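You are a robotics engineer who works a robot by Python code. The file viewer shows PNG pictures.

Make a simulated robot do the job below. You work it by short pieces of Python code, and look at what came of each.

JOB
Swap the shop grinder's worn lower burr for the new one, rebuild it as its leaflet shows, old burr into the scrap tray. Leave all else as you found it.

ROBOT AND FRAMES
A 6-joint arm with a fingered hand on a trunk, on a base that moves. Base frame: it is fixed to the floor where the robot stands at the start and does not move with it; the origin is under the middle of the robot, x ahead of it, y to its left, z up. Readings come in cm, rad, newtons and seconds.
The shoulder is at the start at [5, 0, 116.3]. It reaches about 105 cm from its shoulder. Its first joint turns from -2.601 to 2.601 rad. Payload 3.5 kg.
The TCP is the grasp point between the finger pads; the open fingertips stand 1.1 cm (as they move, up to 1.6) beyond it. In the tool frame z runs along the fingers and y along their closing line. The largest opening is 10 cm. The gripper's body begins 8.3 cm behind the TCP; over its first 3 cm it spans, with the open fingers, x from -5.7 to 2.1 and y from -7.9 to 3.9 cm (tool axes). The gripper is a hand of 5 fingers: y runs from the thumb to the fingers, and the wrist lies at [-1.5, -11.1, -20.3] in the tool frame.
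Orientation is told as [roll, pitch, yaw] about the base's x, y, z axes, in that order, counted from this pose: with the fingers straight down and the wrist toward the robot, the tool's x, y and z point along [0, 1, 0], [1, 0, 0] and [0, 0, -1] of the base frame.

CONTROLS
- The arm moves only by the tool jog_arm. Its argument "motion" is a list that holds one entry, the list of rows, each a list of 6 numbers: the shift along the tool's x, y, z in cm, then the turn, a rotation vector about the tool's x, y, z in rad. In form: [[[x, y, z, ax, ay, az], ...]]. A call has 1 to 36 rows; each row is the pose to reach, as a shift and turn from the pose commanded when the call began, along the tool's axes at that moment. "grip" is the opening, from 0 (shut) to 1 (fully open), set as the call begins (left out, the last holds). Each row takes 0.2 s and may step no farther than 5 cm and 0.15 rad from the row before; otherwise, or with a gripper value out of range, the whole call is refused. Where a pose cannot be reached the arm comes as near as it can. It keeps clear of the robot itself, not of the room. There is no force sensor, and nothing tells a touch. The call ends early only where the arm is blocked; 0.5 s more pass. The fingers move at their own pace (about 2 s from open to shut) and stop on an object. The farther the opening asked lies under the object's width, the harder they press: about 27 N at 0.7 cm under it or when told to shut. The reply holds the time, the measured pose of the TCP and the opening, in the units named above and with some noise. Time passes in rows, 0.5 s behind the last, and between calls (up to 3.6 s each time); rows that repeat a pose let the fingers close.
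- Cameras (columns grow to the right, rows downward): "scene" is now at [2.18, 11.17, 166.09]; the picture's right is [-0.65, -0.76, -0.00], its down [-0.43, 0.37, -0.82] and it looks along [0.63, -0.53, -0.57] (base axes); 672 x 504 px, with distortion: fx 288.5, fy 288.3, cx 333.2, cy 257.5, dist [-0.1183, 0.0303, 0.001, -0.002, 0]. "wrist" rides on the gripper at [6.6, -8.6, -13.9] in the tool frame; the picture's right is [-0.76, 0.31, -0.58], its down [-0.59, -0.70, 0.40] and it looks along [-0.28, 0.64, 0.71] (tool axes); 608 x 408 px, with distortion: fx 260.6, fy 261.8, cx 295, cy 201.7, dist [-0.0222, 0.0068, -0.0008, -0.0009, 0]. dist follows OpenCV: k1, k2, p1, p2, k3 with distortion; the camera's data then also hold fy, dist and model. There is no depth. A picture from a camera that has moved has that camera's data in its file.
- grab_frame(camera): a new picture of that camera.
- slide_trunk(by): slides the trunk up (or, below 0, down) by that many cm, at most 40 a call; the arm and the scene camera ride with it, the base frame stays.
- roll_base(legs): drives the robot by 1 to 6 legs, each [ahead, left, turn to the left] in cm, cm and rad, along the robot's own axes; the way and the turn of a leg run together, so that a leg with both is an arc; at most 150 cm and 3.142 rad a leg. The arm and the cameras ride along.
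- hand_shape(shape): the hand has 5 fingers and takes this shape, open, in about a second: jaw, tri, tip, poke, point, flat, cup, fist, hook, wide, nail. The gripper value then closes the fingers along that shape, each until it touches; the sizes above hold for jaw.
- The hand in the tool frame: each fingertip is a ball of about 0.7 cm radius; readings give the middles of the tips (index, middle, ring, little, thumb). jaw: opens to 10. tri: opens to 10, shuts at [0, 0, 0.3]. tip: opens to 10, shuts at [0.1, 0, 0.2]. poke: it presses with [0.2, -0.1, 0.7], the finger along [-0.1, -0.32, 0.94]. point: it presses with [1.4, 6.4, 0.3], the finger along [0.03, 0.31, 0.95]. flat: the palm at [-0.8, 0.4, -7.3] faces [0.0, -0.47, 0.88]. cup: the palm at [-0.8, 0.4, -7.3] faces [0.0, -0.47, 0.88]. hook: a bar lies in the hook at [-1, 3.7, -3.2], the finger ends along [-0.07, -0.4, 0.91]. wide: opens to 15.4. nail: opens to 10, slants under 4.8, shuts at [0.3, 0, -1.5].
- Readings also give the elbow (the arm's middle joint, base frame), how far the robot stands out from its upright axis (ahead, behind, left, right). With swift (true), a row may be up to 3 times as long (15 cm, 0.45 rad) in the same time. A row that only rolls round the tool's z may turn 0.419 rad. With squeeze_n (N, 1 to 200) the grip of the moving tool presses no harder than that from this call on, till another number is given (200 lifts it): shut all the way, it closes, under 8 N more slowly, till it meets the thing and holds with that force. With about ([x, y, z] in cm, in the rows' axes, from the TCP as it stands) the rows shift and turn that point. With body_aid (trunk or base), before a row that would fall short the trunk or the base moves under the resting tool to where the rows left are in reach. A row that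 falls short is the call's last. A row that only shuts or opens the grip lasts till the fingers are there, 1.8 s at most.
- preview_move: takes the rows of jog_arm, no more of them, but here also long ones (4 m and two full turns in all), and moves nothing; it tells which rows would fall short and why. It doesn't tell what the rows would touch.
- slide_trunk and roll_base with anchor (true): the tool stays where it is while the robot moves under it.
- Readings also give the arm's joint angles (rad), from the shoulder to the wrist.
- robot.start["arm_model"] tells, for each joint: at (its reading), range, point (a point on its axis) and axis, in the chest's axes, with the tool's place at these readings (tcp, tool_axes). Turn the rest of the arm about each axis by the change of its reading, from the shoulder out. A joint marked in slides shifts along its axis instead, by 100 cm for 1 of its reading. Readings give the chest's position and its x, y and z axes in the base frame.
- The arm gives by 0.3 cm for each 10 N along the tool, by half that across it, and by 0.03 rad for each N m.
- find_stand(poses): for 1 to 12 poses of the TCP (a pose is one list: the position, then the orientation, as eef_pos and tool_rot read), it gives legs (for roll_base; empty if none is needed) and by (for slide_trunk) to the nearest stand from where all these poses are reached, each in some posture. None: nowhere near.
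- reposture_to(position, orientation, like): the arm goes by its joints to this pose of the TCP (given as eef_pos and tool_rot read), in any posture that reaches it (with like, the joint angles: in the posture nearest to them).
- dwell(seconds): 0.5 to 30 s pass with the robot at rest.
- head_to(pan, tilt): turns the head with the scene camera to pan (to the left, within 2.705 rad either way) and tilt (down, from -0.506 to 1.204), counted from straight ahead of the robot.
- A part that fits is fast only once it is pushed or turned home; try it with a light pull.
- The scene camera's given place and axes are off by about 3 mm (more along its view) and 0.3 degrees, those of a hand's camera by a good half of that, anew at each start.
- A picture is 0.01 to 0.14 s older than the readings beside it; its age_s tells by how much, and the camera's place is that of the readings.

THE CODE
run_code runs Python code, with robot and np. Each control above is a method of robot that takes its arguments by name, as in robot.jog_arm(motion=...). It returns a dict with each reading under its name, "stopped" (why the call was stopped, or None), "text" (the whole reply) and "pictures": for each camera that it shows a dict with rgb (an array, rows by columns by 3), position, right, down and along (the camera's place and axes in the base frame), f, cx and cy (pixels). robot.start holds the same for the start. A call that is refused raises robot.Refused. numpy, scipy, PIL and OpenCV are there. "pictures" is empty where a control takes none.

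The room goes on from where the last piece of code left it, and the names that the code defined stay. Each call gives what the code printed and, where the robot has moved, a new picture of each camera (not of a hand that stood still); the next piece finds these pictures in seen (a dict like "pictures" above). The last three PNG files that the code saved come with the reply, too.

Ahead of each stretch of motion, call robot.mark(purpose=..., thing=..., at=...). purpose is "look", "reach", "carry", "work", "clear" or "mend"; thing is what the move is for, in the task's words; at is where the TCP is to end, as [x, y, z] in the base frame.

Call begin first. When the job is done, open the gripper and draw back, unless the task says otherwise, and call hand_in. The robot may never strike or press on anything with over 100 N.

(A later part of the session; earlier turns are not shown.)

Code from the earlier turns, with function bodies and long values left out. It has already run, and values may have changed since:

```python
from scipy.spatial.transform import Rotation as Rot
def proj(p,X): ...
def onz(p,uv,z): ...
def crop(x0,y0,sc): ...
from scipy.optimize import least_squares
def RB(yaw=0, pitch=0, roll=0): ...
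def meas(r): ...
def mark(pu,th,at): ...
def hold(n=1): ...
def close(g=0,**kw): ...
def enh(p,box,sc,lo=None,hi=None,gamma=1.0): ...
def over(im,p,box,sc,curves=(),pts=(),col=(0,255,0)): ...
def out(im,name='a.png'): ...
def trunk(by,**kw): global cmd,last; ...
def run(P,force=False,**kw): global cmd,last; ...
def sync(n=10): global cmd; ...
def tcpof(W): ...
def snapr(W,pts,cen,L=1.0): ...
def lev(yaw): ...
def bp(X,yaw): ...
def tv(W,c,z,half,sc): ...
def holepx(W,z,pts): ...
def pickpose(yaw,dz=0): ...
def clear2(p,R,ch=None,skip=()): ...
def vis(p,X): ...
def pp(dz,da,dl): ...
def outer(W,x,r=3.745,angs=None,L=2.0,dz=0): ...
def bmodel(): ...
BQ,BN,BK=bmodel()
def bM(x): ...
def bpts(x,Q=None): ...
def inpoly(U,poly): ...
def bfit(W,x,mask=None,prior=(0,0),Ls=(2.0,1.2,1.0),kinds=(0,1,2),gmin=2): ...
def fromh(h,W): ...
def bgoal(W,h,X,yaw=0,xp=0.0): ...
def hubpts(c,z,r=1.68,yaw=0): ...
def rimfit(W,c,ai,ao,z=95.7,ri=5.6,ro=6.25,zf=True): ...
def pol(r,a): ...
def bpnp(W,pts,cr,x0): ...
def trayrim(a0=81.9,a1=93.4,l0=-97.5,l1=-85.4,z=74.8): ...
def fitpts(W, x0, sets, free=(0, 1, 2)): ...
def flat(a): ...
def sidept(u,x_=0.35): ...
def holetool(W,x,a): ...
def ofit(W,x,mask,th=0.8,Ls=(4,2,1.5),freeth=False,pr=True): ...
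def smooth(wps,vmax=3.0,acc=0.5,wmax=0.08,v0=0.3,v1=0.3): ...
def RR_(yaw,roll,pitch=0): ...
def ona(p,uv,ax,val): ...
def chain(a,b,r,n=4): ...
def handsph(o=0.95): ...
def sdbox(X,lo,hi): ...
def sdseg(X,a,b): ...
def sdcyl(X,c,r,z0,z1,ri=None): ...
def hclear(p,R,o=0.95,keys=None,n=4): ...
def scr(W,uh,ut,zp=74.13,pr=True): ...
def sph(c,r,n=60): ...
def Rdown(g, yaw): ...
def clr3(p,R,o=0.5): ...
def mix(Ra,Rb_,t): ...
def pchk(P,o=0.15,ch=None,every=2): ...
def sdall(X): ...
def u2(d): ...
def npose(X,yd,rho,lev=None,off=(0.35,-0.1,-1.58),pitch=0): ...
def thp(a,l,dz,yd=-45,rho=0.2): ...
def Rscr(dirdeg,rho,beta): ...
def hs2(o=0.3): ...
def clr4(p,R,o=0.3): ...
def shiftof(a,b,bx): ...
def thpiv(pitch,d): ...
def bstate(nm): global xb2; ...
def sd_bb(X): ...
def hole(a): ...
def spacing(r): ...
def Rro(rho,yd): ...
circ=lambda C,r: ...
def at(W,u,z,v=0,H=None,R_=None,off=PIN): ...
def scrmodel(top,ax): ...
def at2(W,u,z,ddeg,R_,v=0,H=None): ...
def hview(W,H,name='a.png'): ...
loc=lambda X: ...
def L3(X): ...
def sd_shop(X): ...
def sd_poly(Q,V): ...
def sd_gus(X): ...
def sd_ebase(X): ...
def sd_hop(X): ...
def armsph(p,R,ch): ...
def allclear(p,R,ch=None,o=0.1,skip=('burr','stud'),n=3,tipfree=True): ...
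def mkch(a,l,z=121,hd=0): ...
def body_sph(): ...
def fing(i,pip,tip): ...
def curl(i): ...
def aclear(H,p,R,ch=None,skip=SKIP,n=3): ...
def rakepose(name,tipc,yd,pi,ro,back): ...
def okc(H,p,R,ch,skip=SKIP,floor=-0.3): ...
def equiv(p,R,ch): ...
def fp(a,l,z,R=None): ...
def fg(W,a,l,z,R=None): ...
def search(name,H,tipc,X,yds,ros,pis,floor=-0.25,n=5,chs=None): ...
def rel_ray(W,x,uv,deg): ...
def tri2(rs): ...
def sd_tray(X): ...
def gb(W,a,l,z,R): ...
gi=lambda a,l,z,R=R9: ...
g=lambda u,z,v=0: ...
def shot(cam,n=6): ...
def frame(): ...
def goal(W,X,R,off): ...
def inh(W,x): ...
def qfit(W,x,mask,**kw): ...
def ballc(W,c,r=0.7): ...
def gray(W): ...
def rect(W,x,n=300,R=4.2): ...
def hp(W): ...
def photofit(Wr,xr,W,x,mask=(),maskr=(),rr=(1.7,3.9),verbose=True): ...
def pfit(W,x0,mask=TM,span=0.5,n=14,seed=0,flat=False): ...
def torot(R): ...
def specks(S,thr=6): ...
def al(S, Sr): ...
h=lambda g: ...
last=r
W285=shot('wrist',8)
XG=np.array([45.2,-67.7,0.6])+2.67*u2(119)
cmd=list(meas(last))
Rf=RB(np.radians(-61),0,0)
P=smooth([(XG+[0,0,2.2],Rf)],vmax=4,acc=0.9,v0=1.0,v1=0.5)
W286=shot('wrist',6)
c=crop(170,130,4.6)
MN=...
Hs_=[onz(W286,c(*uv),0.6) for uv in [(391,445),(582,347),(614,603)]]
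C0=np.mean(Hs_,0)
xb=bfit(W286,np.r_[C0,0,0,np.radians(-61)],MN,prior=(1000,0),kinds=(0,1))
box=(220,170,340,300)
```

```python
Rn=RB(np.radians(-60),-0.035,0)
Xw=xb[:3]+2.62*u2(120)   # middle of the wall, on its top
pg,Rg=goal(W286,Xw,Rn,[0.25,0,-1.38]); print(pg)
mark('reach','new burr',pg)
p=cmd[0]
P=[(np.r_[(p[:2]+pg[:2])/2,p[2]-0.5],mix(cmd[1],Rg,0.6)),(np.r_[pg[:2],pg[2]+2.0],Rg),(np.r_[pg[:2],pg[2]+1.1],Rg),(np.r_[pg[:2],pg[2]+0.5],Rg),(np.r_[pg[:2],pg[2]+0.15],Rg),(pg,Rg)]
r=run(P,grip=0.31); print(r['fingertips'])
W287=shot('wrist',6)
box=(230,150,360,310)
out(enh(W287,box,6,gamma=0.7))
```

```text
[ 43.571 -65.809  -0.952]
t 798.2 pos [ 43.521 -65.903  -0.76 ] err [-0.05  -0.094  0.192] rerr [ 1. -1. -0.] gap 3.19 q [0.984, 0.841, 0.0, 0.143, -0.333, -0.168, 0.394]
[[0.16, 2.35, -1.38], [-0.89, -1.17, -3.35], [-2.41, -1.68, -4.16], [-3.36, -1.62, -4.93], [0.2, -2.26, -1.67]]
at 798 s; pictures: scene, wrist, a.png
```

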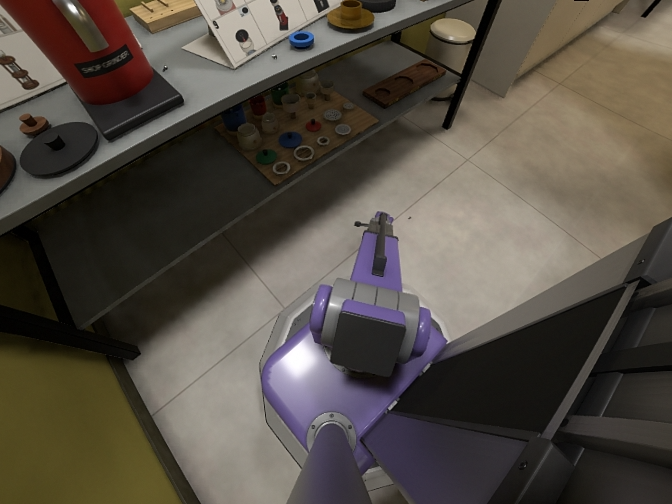

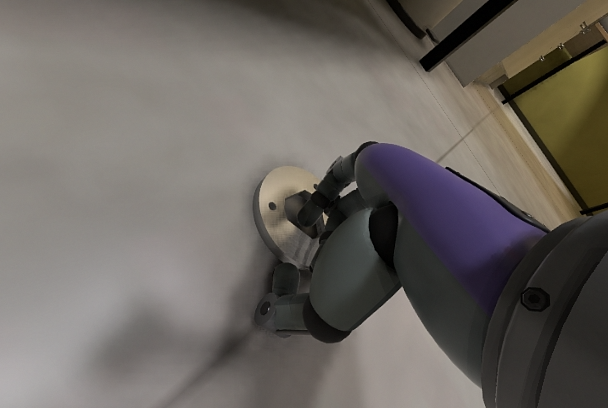

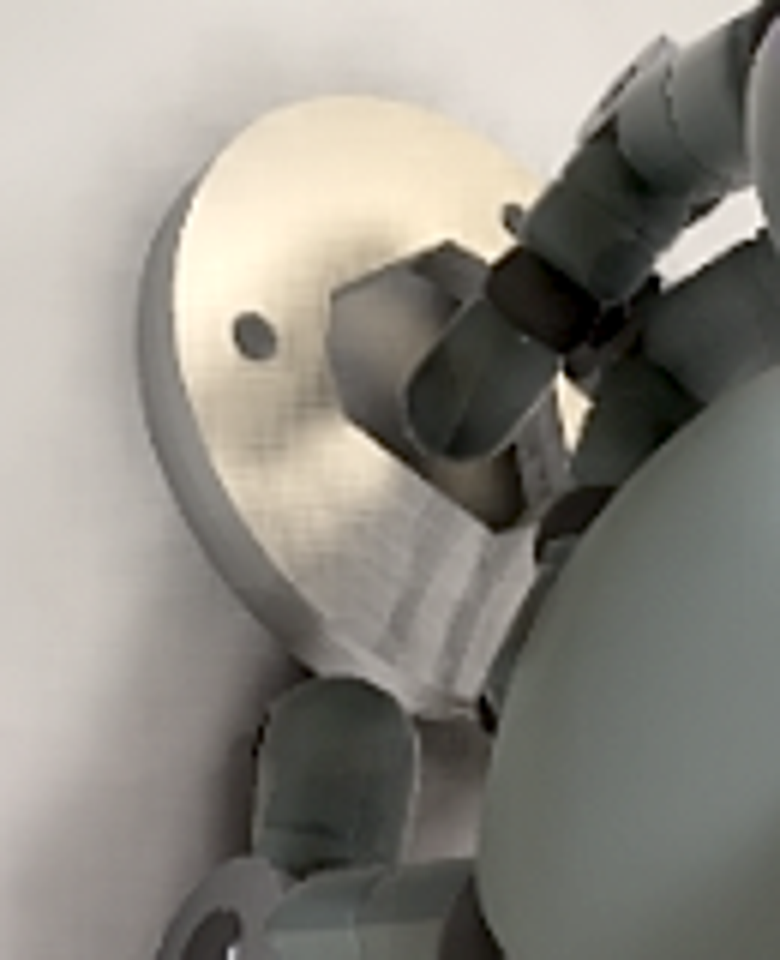

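```python
c=crop(230,150,6)
MN2=[np.array([c(240,690),c(300,660),c(420,690),c(470,690),c(530,520),c(560,370),c(1000,100),c(1000,1100),c(100,1100)]),np.array([c(395,400),c(420,470),c(500,470),c(700,200),c(620,50),c(500,200),c(470,290)])]
xb2=bfit(W287,xb,MN2,prior=(1000,0),kinds=(0,1),Ls=(3,2,1.2,1)); print(inh(W287,xb2),tcpof(W287)[0])
out(over(enh(W287,box,6,gamma=0.7),W287,np.array(box),6,curves=[bpts(xb2)]))
```

```text
bfit [ 45.219 -67.885   0.733] tilt [ 0. -0.] yaw -60.9 n 55 rms 0.31
(array([ 0.35,  2.55, -1.09]), array([-0.001,  0.036, -0.999])) [ 43.671 -65.885  -0.446]
at 798 s; pictures: a.png
```

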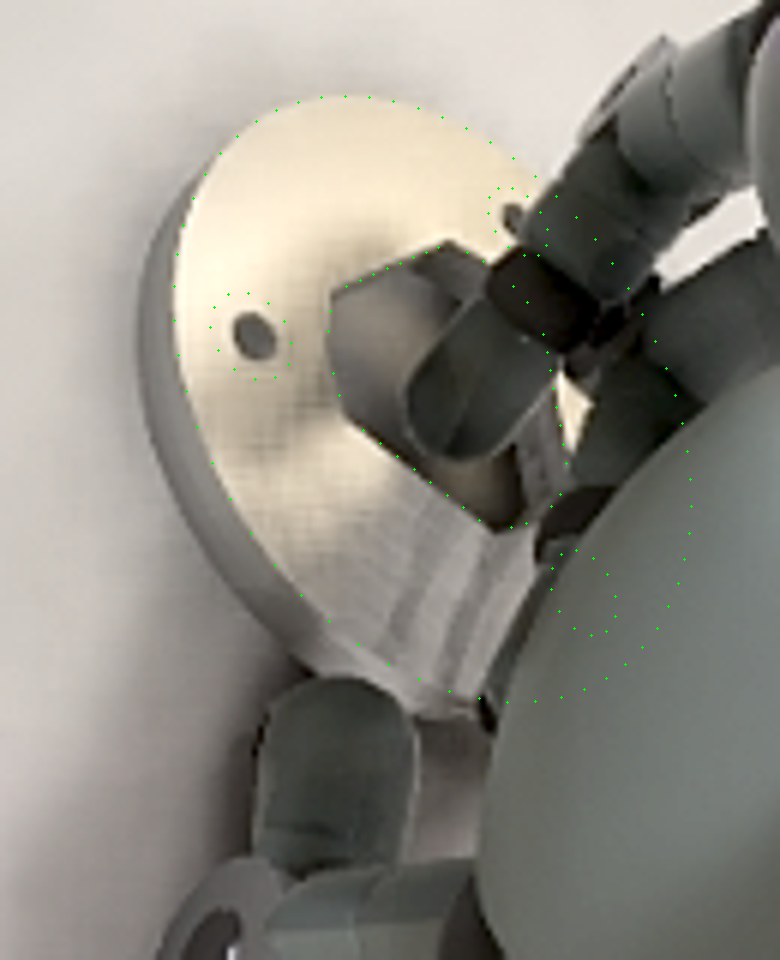

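```python
Rg=Rg@Rn.T@RB(np.radians(-60),-0.05,0); pg=pg+[0,0,-0.5]
r=run([(pg+[0,0,0.2],Rg),(pg,Rg)]); print(r['fingertips'])
r=run(hold(2),grip=0,squeeze_n=15); print(r['fingertips'])
W288=shot('wrist',6)
xb2=bfit(W288,xb2,MN2,kinds=(0,1),Ls=(3,2,1.2,1)); print(inh(W288,xb2),tcpof(W288)[0])
out(over(enh(W288,box,6,gamma=0.7),W288,np.array(box),6,curves=[bpts(xb2)]))
```

```text
t 798.9 pos [ 43.566 -65.879  -0.8  ] err [-0.005 -0.07   0.652] rerr [ 2.  3. -5.] gap 3.22 q [0.981, 0.836, 0.0, 0.143, -0.414, -0.155, 0.476]
[[0.16, 2.35, -1.38], [-0.89, -1.17, -3.35], [-2.41, -1.68, -4.16], [-3.36, -1.62, -4.93], [0.13, -2.28, -1.54]]
t 799.5 pos [ 43.667 -65.901  -0.72 ] err [ 0.096 -0.092  0.732] rerr [-1. -0. -3.] gap 3.15 q [0.981, 0.836, 0.0, 0.143, -0.417, -0.154, 0.482]
[[0.16, 2.35, -1.38], [-0.89, -1.17, -3.35], [-2.41, -1.68, -4.16], [-3.36, -1.62, -4.93], [0.13, -2.28, -1.54]]
bfit [ 45.272 -68.048   0.377] tilt [-0.4 -1.1] yaw -60.4 n 53 rms 0.19
(array([ 0.25,  2.74, -0.84]), array([-0.016,  0.035, -0.999])) [ 43.716 -65.83   -0.597]
at 800 s; pictures: scene, wrist, a.png
```

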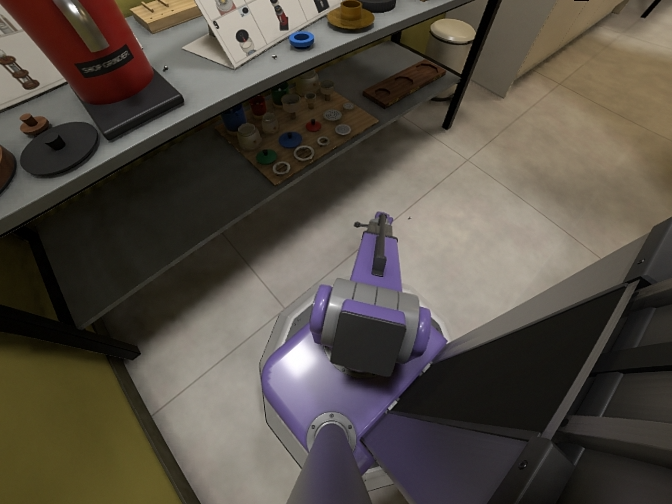

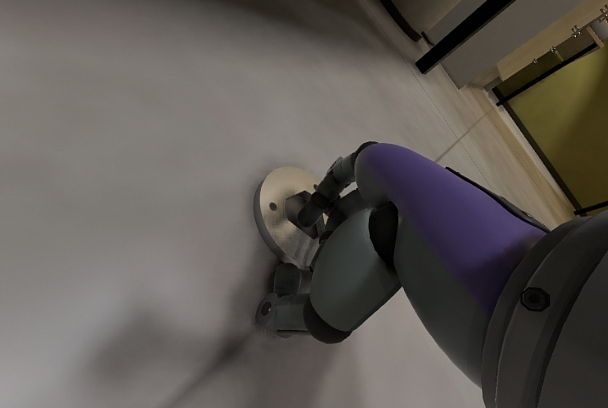

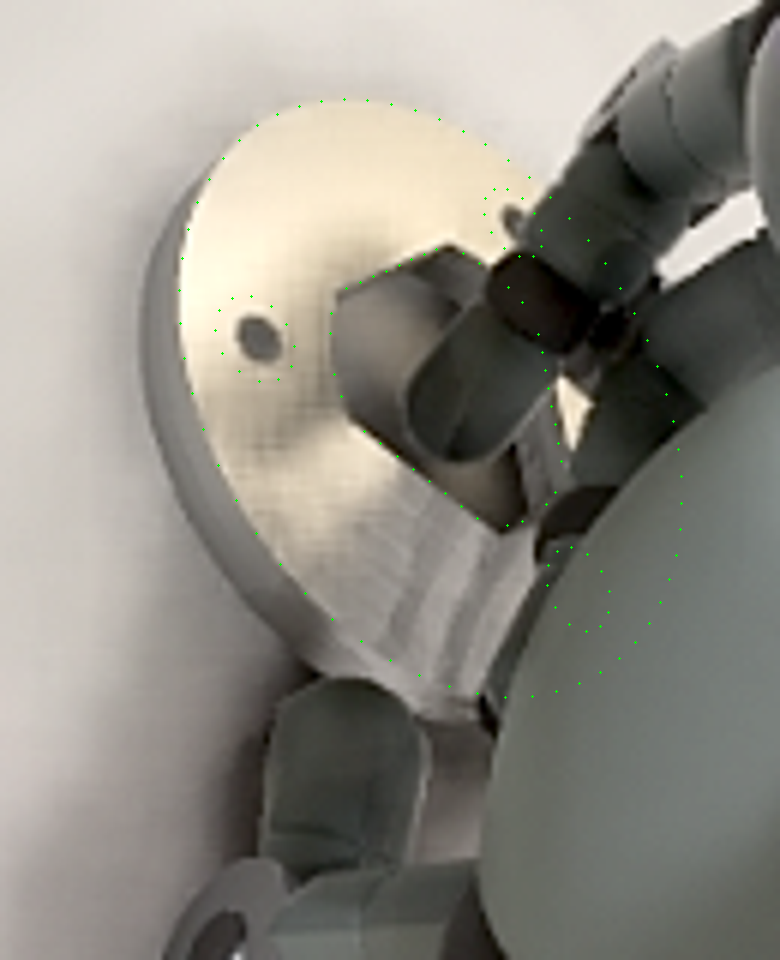

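```python
Rg=Rg@RB(np.radians(-60),-0.05,0).T@RB(np.radians(-60),-0.02,0); pg=pg+[0,0,0.47]
r=run([(pg,Rg)]*4); print(r['fingertips'])
r=run(hold(2)); print(r['fingertips'])
W289=shot('wrist',6)
xb2=bfit(W289,xb2,MN2,kinds=(0,1),Ls=(3,2,1.2,1)); print(inh(W289,xb2),tcpof(W289)[0])
out(over(enh(W289,box,6,gamma=0.7),W289,np.array(box),6,curves=[bpts(xb2)]))
```

```text
t 800.4 pos [ 43.827 -66.021  -0.68 ] err [ 0.256 -0.212  0.302] rerr [-6. -7. -6.] gap 2.85 q [0.983, 0.845, 0.0, 0.143, -0.339, -0.178, 0.407]
[[0.28, 2.02, -1.51], [-0.89, -1.17, -3.35], [-2.41, -1.68, -4.16], [-3.36, -1.62, -4.93], [0.24, -2.43, -1.45]]
t 801.3 pos [ 43.699 -65.798  -0.66 ] err [0.128 0.011 0.322] rerr [-3. -5. -3.] gap 2.41 q [0.981, 0.845, 0.0, 0.145, -0.332, -0.183, 0.398]
[[0.31, 1.46, -1.44], [-0.89, -1.17, -3.35], [-2.41, -1.68, -4.16], [-3.36, -1.62, -4.93], [0.17, -2.33, -1.6]]
bfit [ 45.092 -67.861   0.47 ] tilt [ 0.1 -1.2] yaw -60.2 n 49 rms 0.21
(array([ 0.2 ,  2.54, -0.95]), array([-0.02 ,  0.015, -1.   ])) [ 43.676 -65.767  -0.541]
at 801 s; pictures: scene, wrist, a.png
```

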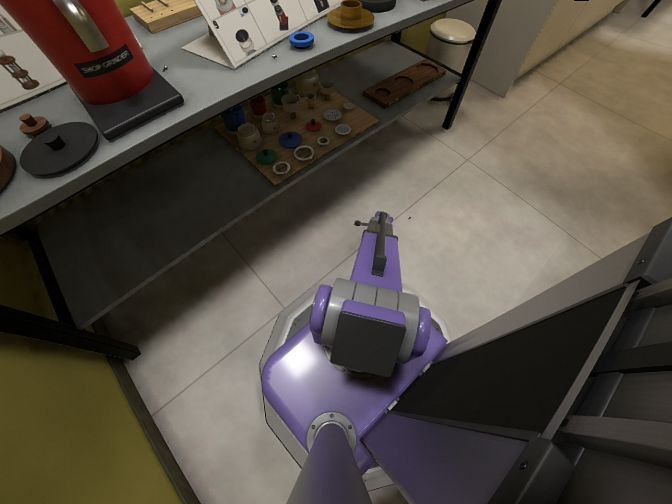

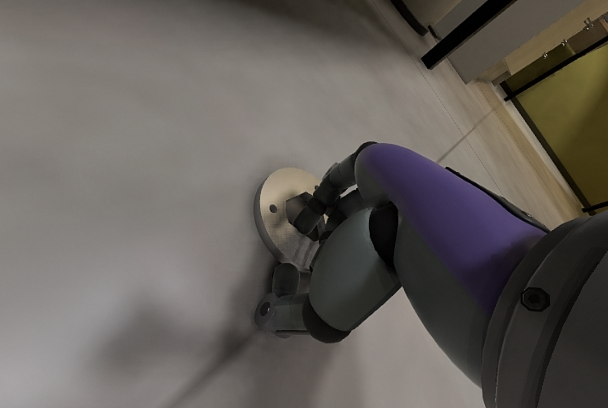

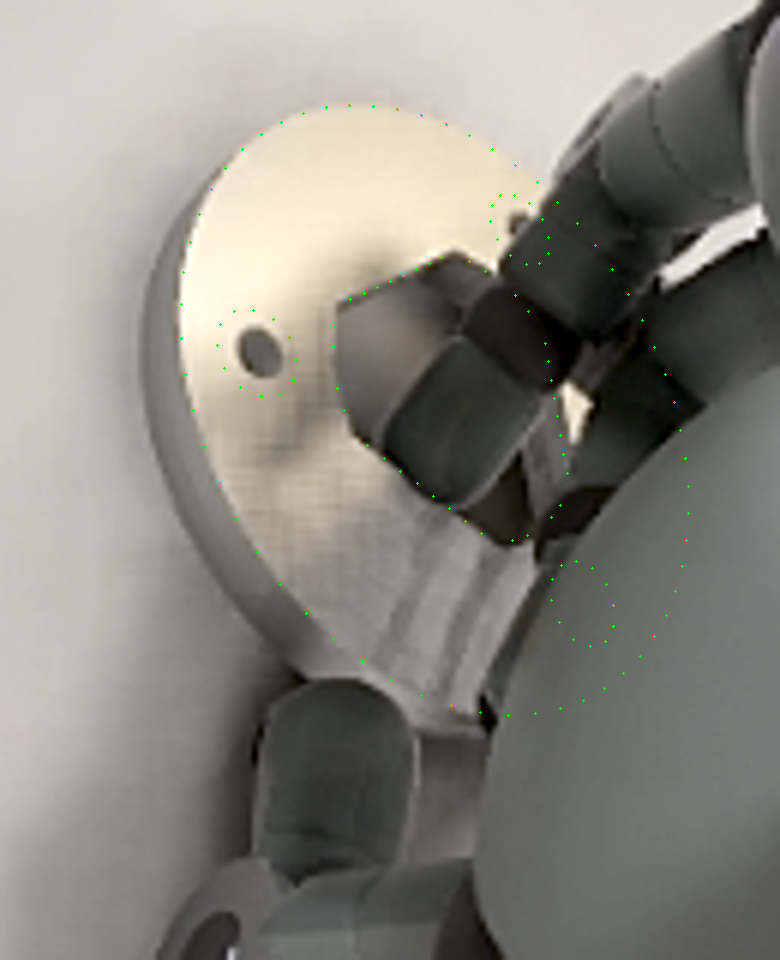

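```python
r=run([(pg+[0,0,0.15],Rg)]*2+[(pg+[0,0,0.25],Rg)]*4); print(r['fingertips'])
W290=shot('wrist',4)
xb2=bfit(W290,xb2,MN2,kinds=(0,1),Ls=(3,2,1.2,1)); print(inh(W290,xb2),tcpof(W290)[0])
out(over(enh(W290,box,6,gamma=0.7),W290,np.array(box),6,curves=[bpts(xb2)]))
```

```text
t 802.9 pos [ 43.613 -65.615  -0.62 ] err [0.042 0.194 0.112] rerr [ 0.  3. -2.] gap 1.46 q [0.981, 0.846, 0.0, 0.143, -0.328, -0.19, 0.394]
[[0.28, 1.34, -1.54], [-0.8, -1.56, -4.83], [-2.29, -2.02, -5.38], [-3.15, -1.69, -6.28], [0.13, -1.67, -1.4]]
bfit [ 45.32  -67.942   0.455] tilt [-2.5 -2.3] yaw -58.3 n 52 rms 0.22
(array([ 0.35,  2.69, -0.93]), array([-0.016, -0.037, -0.999])) [ 43.695 -65.79   -0.532]
at 803 s; pictures: scene, wrist, a.png
```

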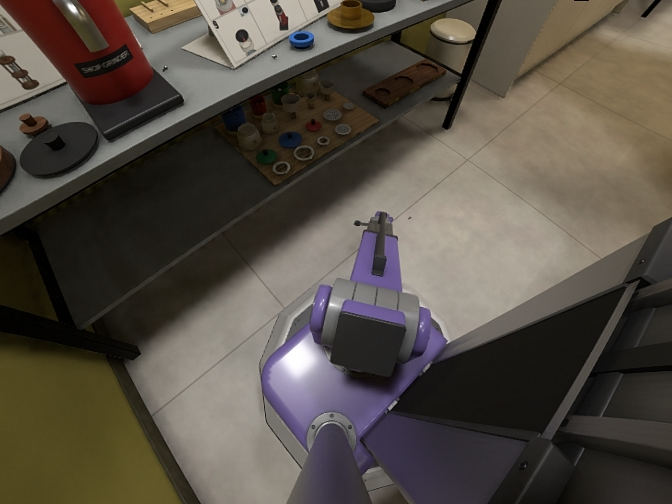

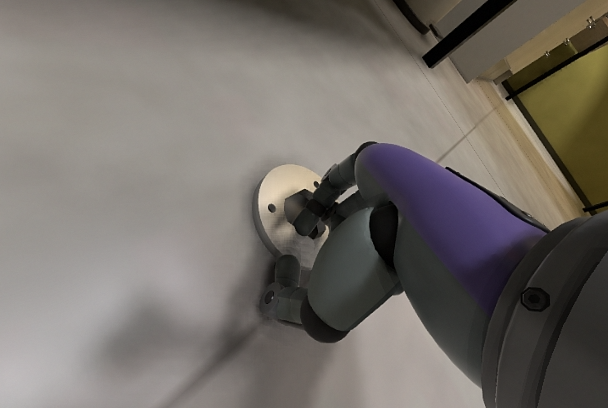

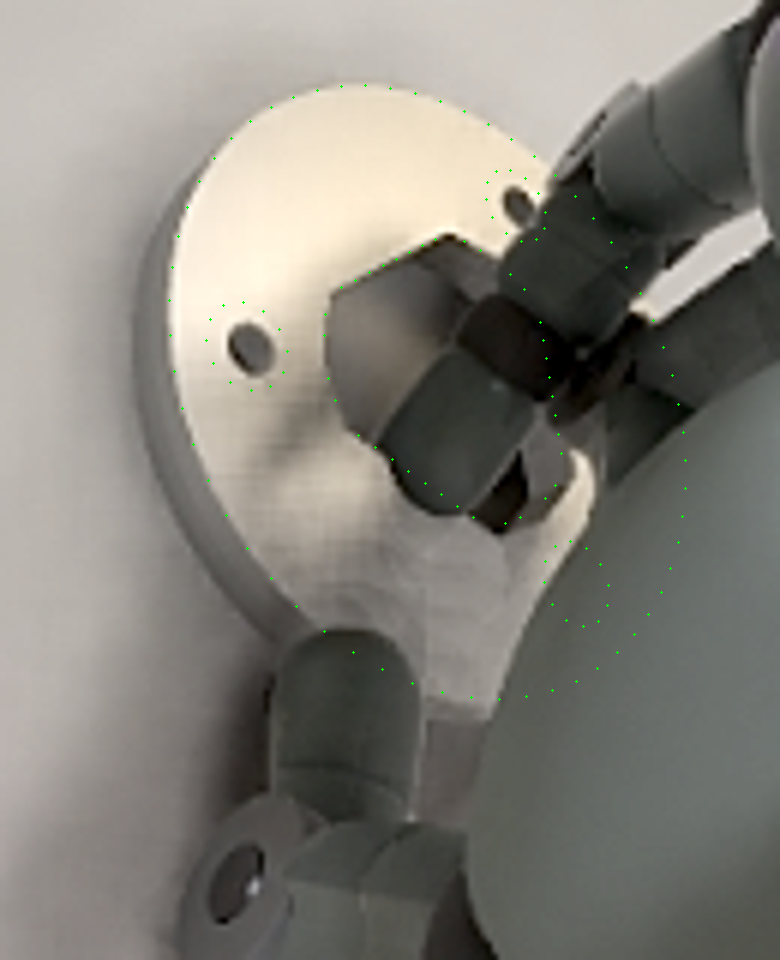

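```python
p=cmd[0].copy()
mark('carry','new burr',p+[0,0,2])
r=run([(p+[0,0,d],Rg) for d in (0.4,0.9,1.5,2.0)]); print(r['fingertips'])
W291=shot('wrist',4)
out(enh(W291,(200,130,380,330),5,gamma=0.7))
```

```text
t 804.1 pos [ 43.647 -65.834   1.24 ] err [ 0.076 -0.025 -0.028] rerr [-1. -2. -4.] gap 1.11 q [0.983, 0.869, 0.0, 0.131, -0.29, -0.208, 0.354]
[[0.37, 1.43, -1.25], [-0.8, -1.6, -4.89], [-2.24, -1.92, -5.43], [-3.1, -1.61, -6.28], [0.39, -1.56, -1.64]]
at 804 s; pictures: scene, wrist, a.png
```

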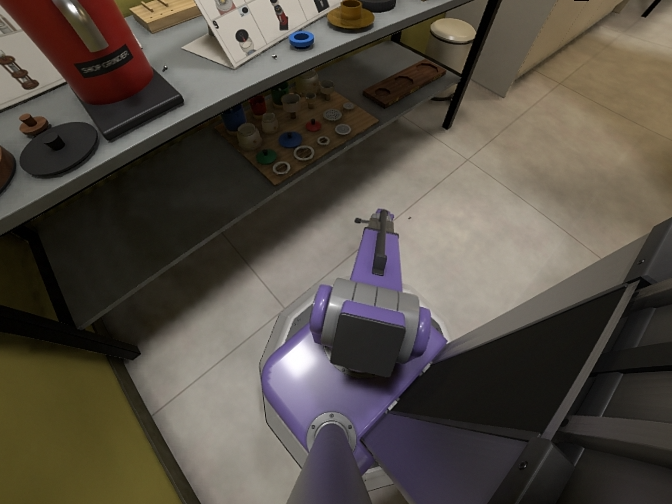

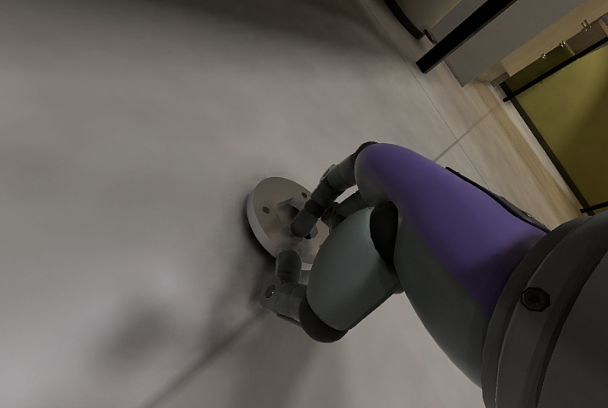

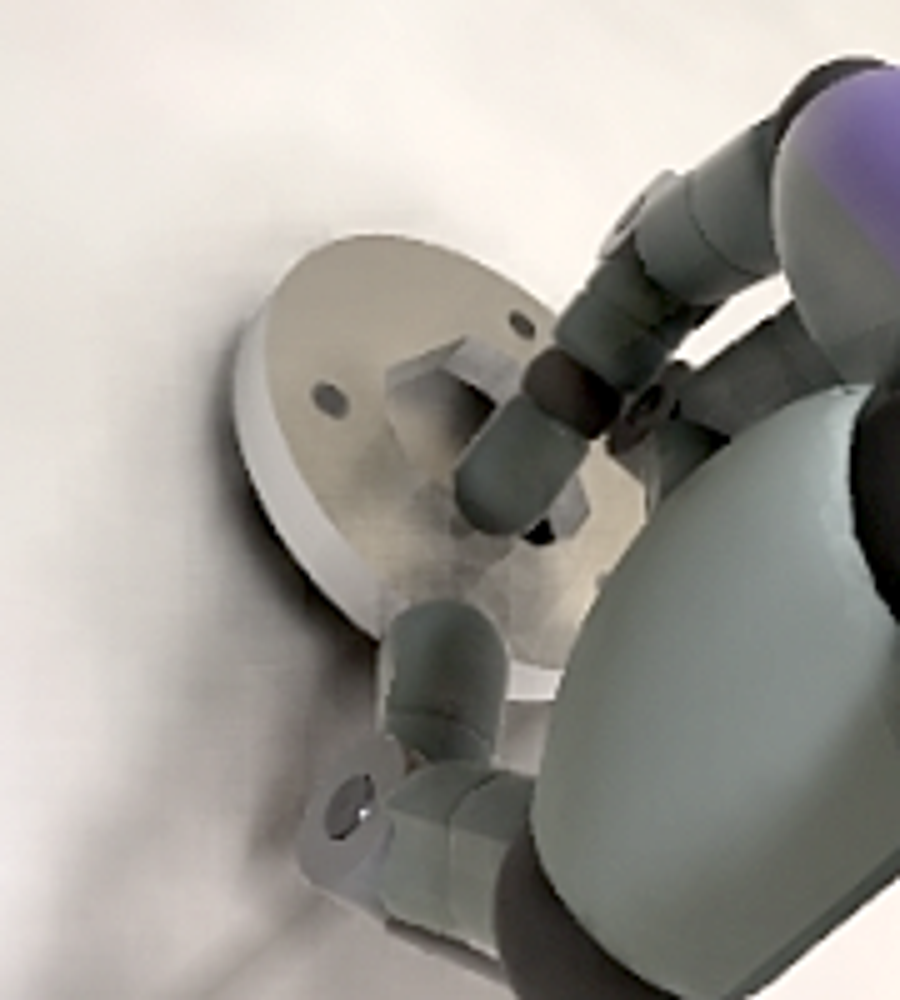

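```python
c=crop(200,130,5)
def pnp(W,x0,Q,U):
    o=least_squares(lambda y:(proj(W,bpts(y,np.array(Q)))-np.array(U)).ravel(),x0); return o.x
MN3=[np.array([c(370,640),c(400,590),c(480,590),c(520,660),c(560,640),c(640,500),c(620,440),c(1000,100),c(1000,1100),c(100,1100)]),np.array([c(445,480),c(470,545),c(540,540),c(750,300),c(660,150),c(540,320),c(510,400)])]
best=[]
for t in (5,12,18,25):
    rv=Rot.from_rotvec(np.radians(t)*u2(30)).as_rotvec()
    x0=np.r_[xb2[:3]+[0,0,1.0],rv[:2],xb2[5]]
    Q=[pol(2.81,120),pol(2.81,0),pol(1.8,26.4),pol(1.8,93.6),pol(1.8,-93.6)]
    U=[c(331,401),c(522,324),c(464,337),c(386,370),c(581,541)]
    x0=pnp(W291,x0,Q[:4],U[:4])
    xx=bfit(W291,x0,MN3,kinds=(0,1),Ls=(3,2,1.2,1)); print(inh(W291,xx), 'lowest underside',bpts(xx)[:,2].min()-0.6)
xb3=xx
box3=(230,160,350,290)
out(over(enh(W291,box3,7,gamma=0.7),W291,np.array(box3),7,curves=[bpts(xx)]))
print(tcpof(W291)[0])
```

```text
bfit [ 46.231 -73.497  -4.625] tilt [-10.2  -3.8] yaw -63.5 n 52 rms 0.47
(array([-1.59,  7.8 ,  6.35]), array([ 0.028, -0.163, -0.986])) lowest underside -5.930831131415687
bfit [ 46.231 -73.496  -4.625] tilt [-10.2  -3.8] yaw -63.5 n 52 rms 0.47
(array([-1.59,  7.8 ,  6.35]), array([ 0.027, -0.163, -0.986])) lowest underside -5.929458031467492
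bfit [ 46.219 -73.525  -4.645] tilt [-9.8 -4.2] yaw -63.8 n 48 rms 0.43
(array([-1.62,  7.82,  6.37]), array([ 0.018, -0.16 , -0.987])) lowest underside -5.934214484163179
bfit [ 46.219 -73.525  -4.645] tilt [-9.8 -4.2] yaw -63.8 n 48 rms 0.43
(array([-1.62,  7.82,  6.37]), array([ 0.018, -0.16 , -0.987])) lowest underside -5.933890632322685
[ 43.708 -65.791   1.538]
at 804 s; pictures: a.png
```

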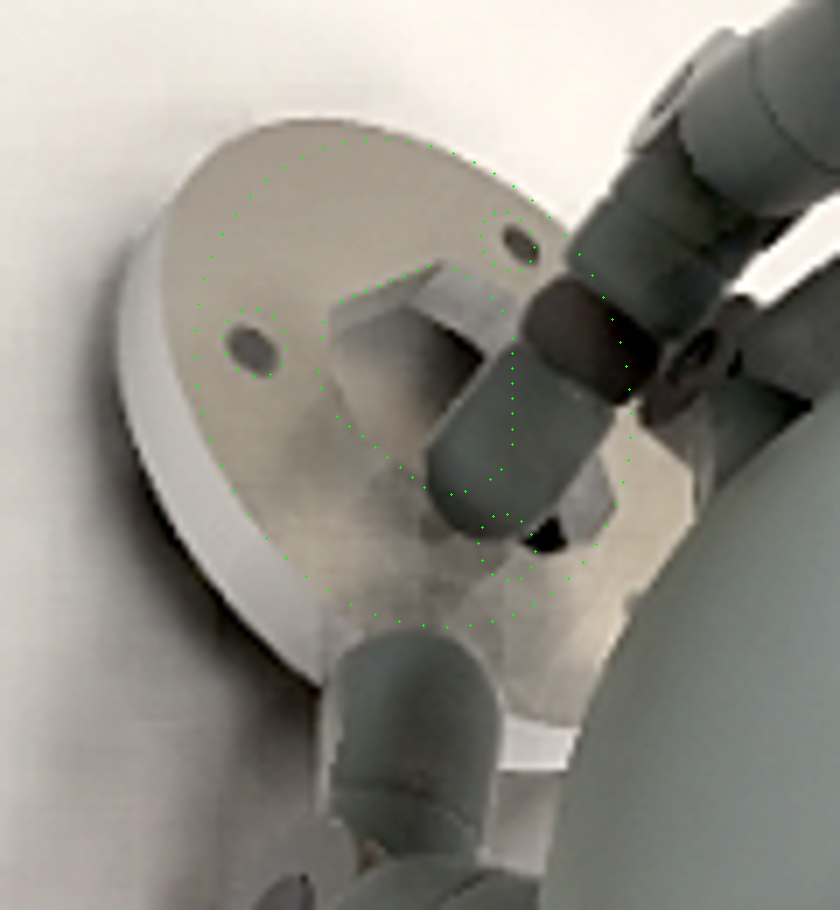

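```python
c=crop(230,160,7)
def seedfit(W,x0,Q,U,UO):
    th=np.linspace(0,2*np.pi,720); O=np.c_[3.75*np.cos(th),3.75*np.sin(th),0*th]
    def f(y):
        Uo=proj(W,bpts(y,O)); return np.r_[(proj(W,bpts(y,np.array(Q)))-np.array(U)).ravel(),[np.linalg.norm(Uo-u,axis=1).min() for u in UO]]
    o=least_squares(f,x0,diff_step=None,x_scale=[.1,.1,.1,.03,.03,.03]); print('seed rms',np.sqrt(np.mean(o.fun**2)).round(2)); return o.x
UO=[np.array(c(*u)) for u in [(310,119),(200,160),(163,260),(175,380),(235,510),(305,600),(540,720),(450,153),(540,208)]]
x0=seedfit(W291,np.r_[xb2[:3]+[0,0,1.0],0.2*u2(30)[:2],xb2[5]],[pol(2.81,120),pol(2.81,0),pol(2.81,240)],[c(252,350),c(521,244),c(641,605)],UO)
xx=bfit(W291,x0,MN3,kinds=(0,1),Ls=(1.5,1.2,1)); print(inh(W291,xx), 'lowest underside',bpts(xx)[:,2].min()-0.6)
xb3=xx
out(over(enh(W291,box3,7,gamma=0.7),W291,np.array(box3),7,curves=[bpts(xx)]))
```

```text
seed rms 0.53
bfit [ 45.328 -67.973   1.653] tilt [8.4 9.5] yaw -58.6 n 50 rms 0.29
(array([ 0.33,  2.7 , -0.05]), array([ 0.069,  0.23 , -0.971])) lowest underside 0.23053692153942051
at 804 s; pictures: a.png
```

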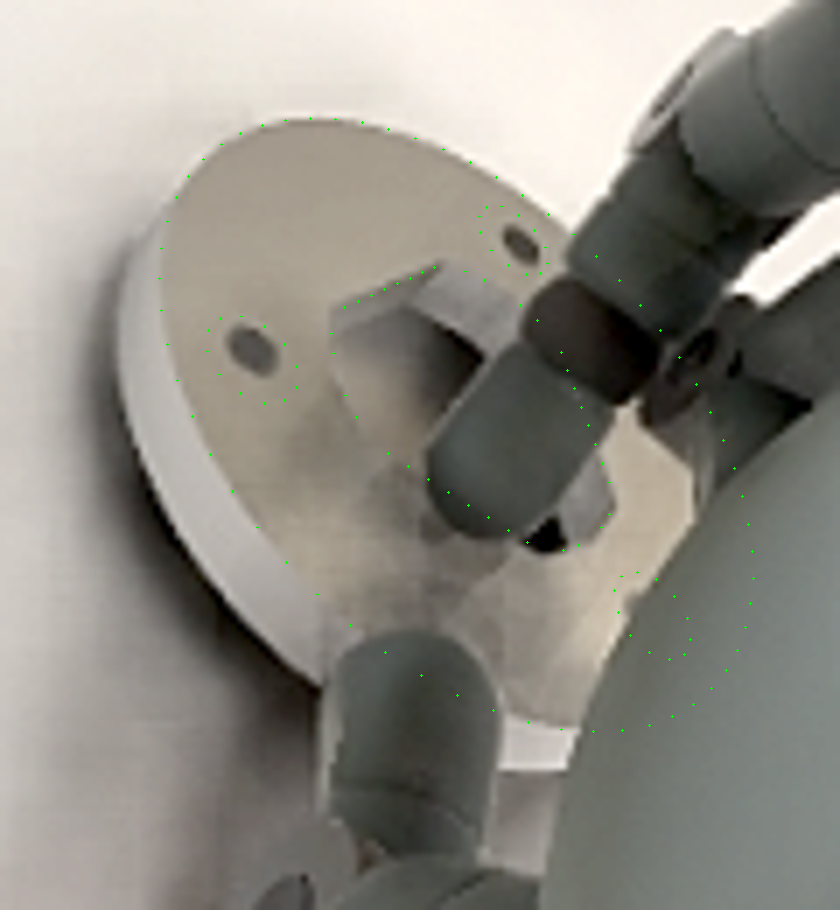

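```python
S211=shot('scene',12)
out(np.hstack([enh(W285,(225,297,247,319),28),enh(S211,(399,207,421,229),28)]))
print(tcpof(W285)[0],W285['cmd'][0])
```

```text
[ 45.525 -67.157  44.151] [ 45.4 -67.2  44. ]
at 804 s; pictures: a.png
```

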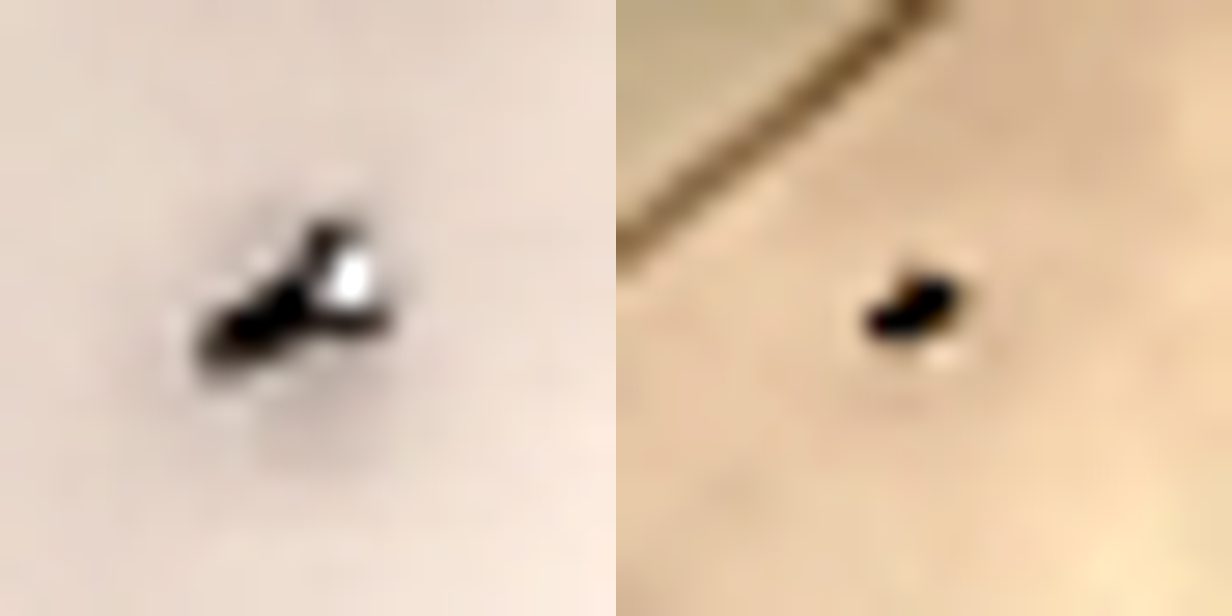

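```python
c=crop(225,297,28)
Hd3,Tp3=scr(W285,c(345,280),c(205,355),zp=0.0)
Hd3=Hd3+[0.08,-0.09,0]
xh=u2(30); yh=u2(-60)
rel=np.array([(Hd3-xb3[:3])@xh,(Hd3-xb3[:3])@yh]); print(rel)
p0=cmd[0].copy()
Rg3=Rg@RB(np.radians(-60),-0.02,0).T@RB(np.radians(-60),0.04,0)
def wp(x,y,dz): return p0+(rel[0]-x)*xh+(rel[1]-y)*yh+[0,0,dz]
wps=[(wp(-9.5,2.0,0.25),Rg3),(wp(-5.4,-1.9,0.3),Rg3),(wp(-2,-2.1,0.3),Rg3),(wp(1.5,-1.8,0.3),Rg3)]
P=smooth(wps,vmax=1.3,acc=0.2,v0=0.25,v1=0.25); print(len(P),P[-1][0])
mark('mend','new burr',P[-1][0])
r=run(P); print(r['fingertips'])
W292=shot('wrist',4)
out(enh(W292,(200,130,380,330),5,gamma=0.7))
```

```text
head [ 37.596 -80.8     0.42 ] tip [ 37.734 -79.631   0.2  ] len 1.2 dir 83.0 | tool [-13.796   8.002  43.669] [-13.089   7.061  43.895]
[-13.086   7.361]
19 [ 35.52  -81.036   1.568]
t 808.3 pos [ 35.671 -80.911   1.38 ] err [ 0.151  0.125 -0.188] rerr [-1. -7. -1.] gap 1.06 q [1.253, 0.983, 0.0, 0.215, 0.279, -0.391, -0.408]
[[0.33, 1.3, -1.33], [-0.8, -1.6, -4.89], [-2.24, -1.92, -5.43], [-3.1, -1.61, -6.28], [0.34, -1.41, -1.5]]
at 808 s; pictures: scene, wrist, a.png
```

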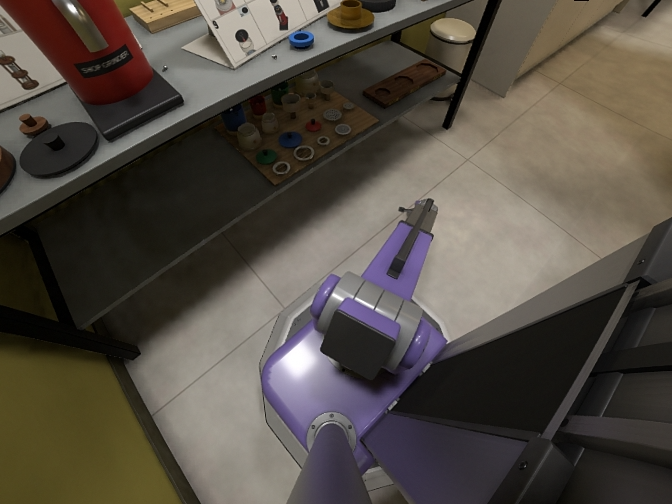

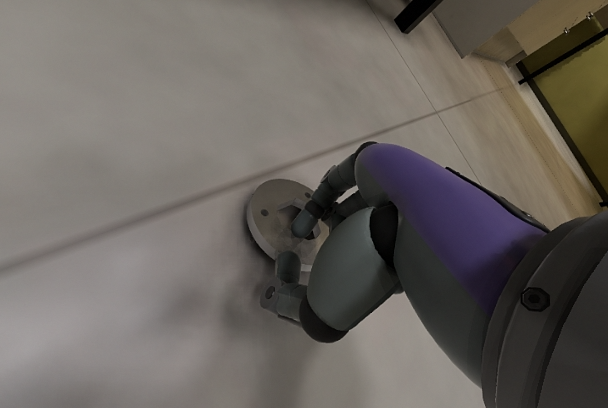

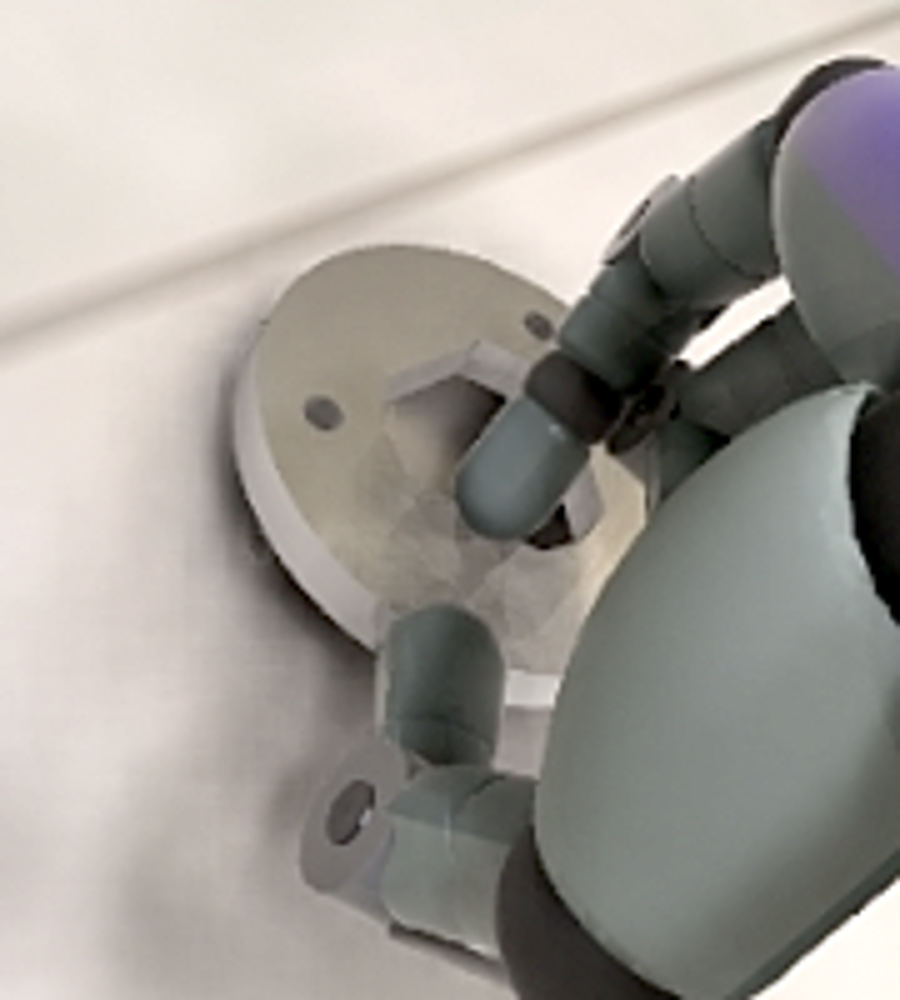

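```python
W292=shot('wrist',16)
pt,Rt=tcpof(W292)
def fromtool(W,Wr,xr):
    p0,R0_=tcpof(Wr); p1,R1=tcpof(W); D=R1@R0_.T; M=D@bM(xr); n=M[:,2]; ax=np.cross([0,0,1],n); s=np.linalg.norm(ax); rv=ax/max(s,1e-9)*np.arctan2(s,n[2])
    yaw=Rot.from_matrix(Rot.from_rotvec(rv).as_matrix().T@M).as_rotvec()[2]
    return np.r_[p1+D@(xr[:3]-p0),rv[:2],yaw]
x0=fromtool(W292,W291,xb3); x0[5]-=0.06
xb4=bfit(W292,x0,MN3,kinds=(0,1),Ls=(3,2,1.2,1)); print(inh(W292,xb4), 'lowest underside',bpts(xb4)[:,2].min()-0.6)
ax=(Tp3-Hd3+[0.08,-0.09,0]); ax/=np.linalg.norm(ax)
box3=(235,170,335,290)
im=enh(W292,box3,7,gamma=0.5)
out(np.hstack([im,over(im,W292,np.array(box3),7,curves=[bpts(xb4)]+scrmodel(Hd3-0.25*ax,-ax))]))
print([(Hd3-xb4[:3])@xh,(Hd3-xb4[:3])@yh],pt,W292['cmd'][0])
```

```text
bfit [ 37.065 -83.058   1.843] tilt [ 5.3 15.4] yaw -63.5 n 50 rms 0.34
(array([ 0.26,  2.57, -0.24]), array([ 0.186,  0.176, -0.967])) lowest underside 0.19495835886289037
[np.float64(1.6123708975601825), np.float64(-1.5719089636980352)] [ 35.559 -80.949   1.695] [ 35.52  -81.036   1.568]
at 808 s; pictures: a.png
```

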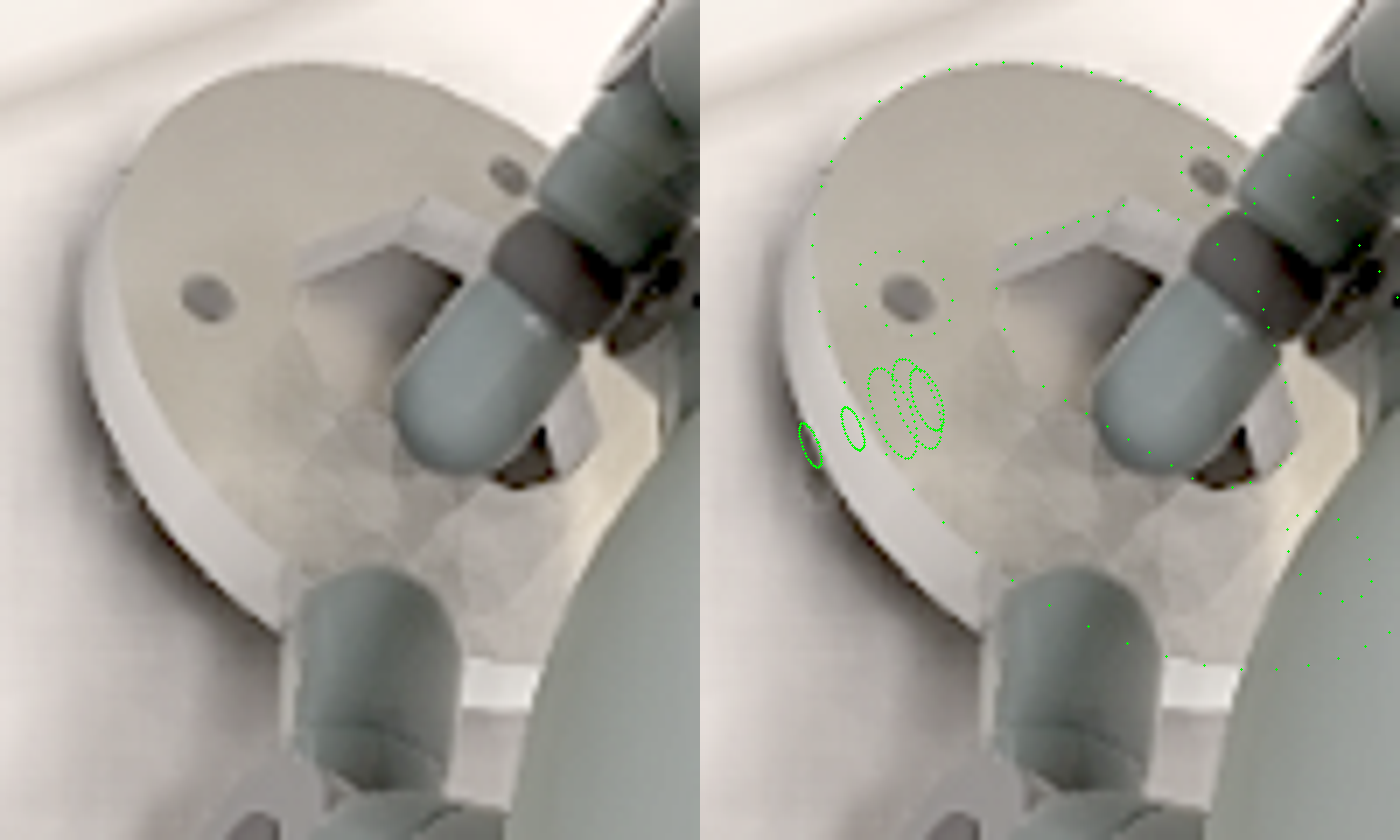

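```python
p=cmd[0].copy()
Rg=Rg3@RB(np.radians(-60),0.04,0).T@RB(np.radians(-60),-0.01,0)
r=run([(p+[0,0,-0.25],mix(Rg3,Rg,0.3)),(p+[0,0,-0.5],mix(Rg3,Rg,0.6)),(p+[0,0,-0.7],mix(Rg3,Rg,0.9)),(p+[0,0,-0.85],Rg)]); print(r['fingertips'])
r=close(0.32)
W293=shot('wrist',10)
box3=(235,160,345,290)
out(enh(W293,box3,7,gamma=0.6))
```

```text
t 809.5 pos [ 35.645 -81.002   0.71 ] err [ 0.125  0.034 -0.008] rerr [ 5. -0. -0.] gap 0.0 q [1.257, 0.962, 0.0, 0.215, 0.349, -0.33, -0.478]
[[0.55, 0.05, -2.05], [-0.8, -1.6, -4.89], [-2.24, -1.92, -5.43], [-3.1, -1.61, -6.28], [0.18, -0.92, -1.87]]
t 811.0 pos [ 35.645 -81.002   0.67 ] err [ 0.125  0.034 -0.048] rerr [ 5. -0. -0.] gap 3.36 q [1.257, 0.96, 0.0, 0.215, 0.351, -0.33, -0.478]
tips [[0.26, 2.43, -1.38], [-0.93, -1.21, -3.23], [-2.4, -1.68, -4.14], [-3.3, -1.63, -4.87], [0.14, -2.35, -1.51]]
at 811 s; pictures: scene, wrist, a.png
```

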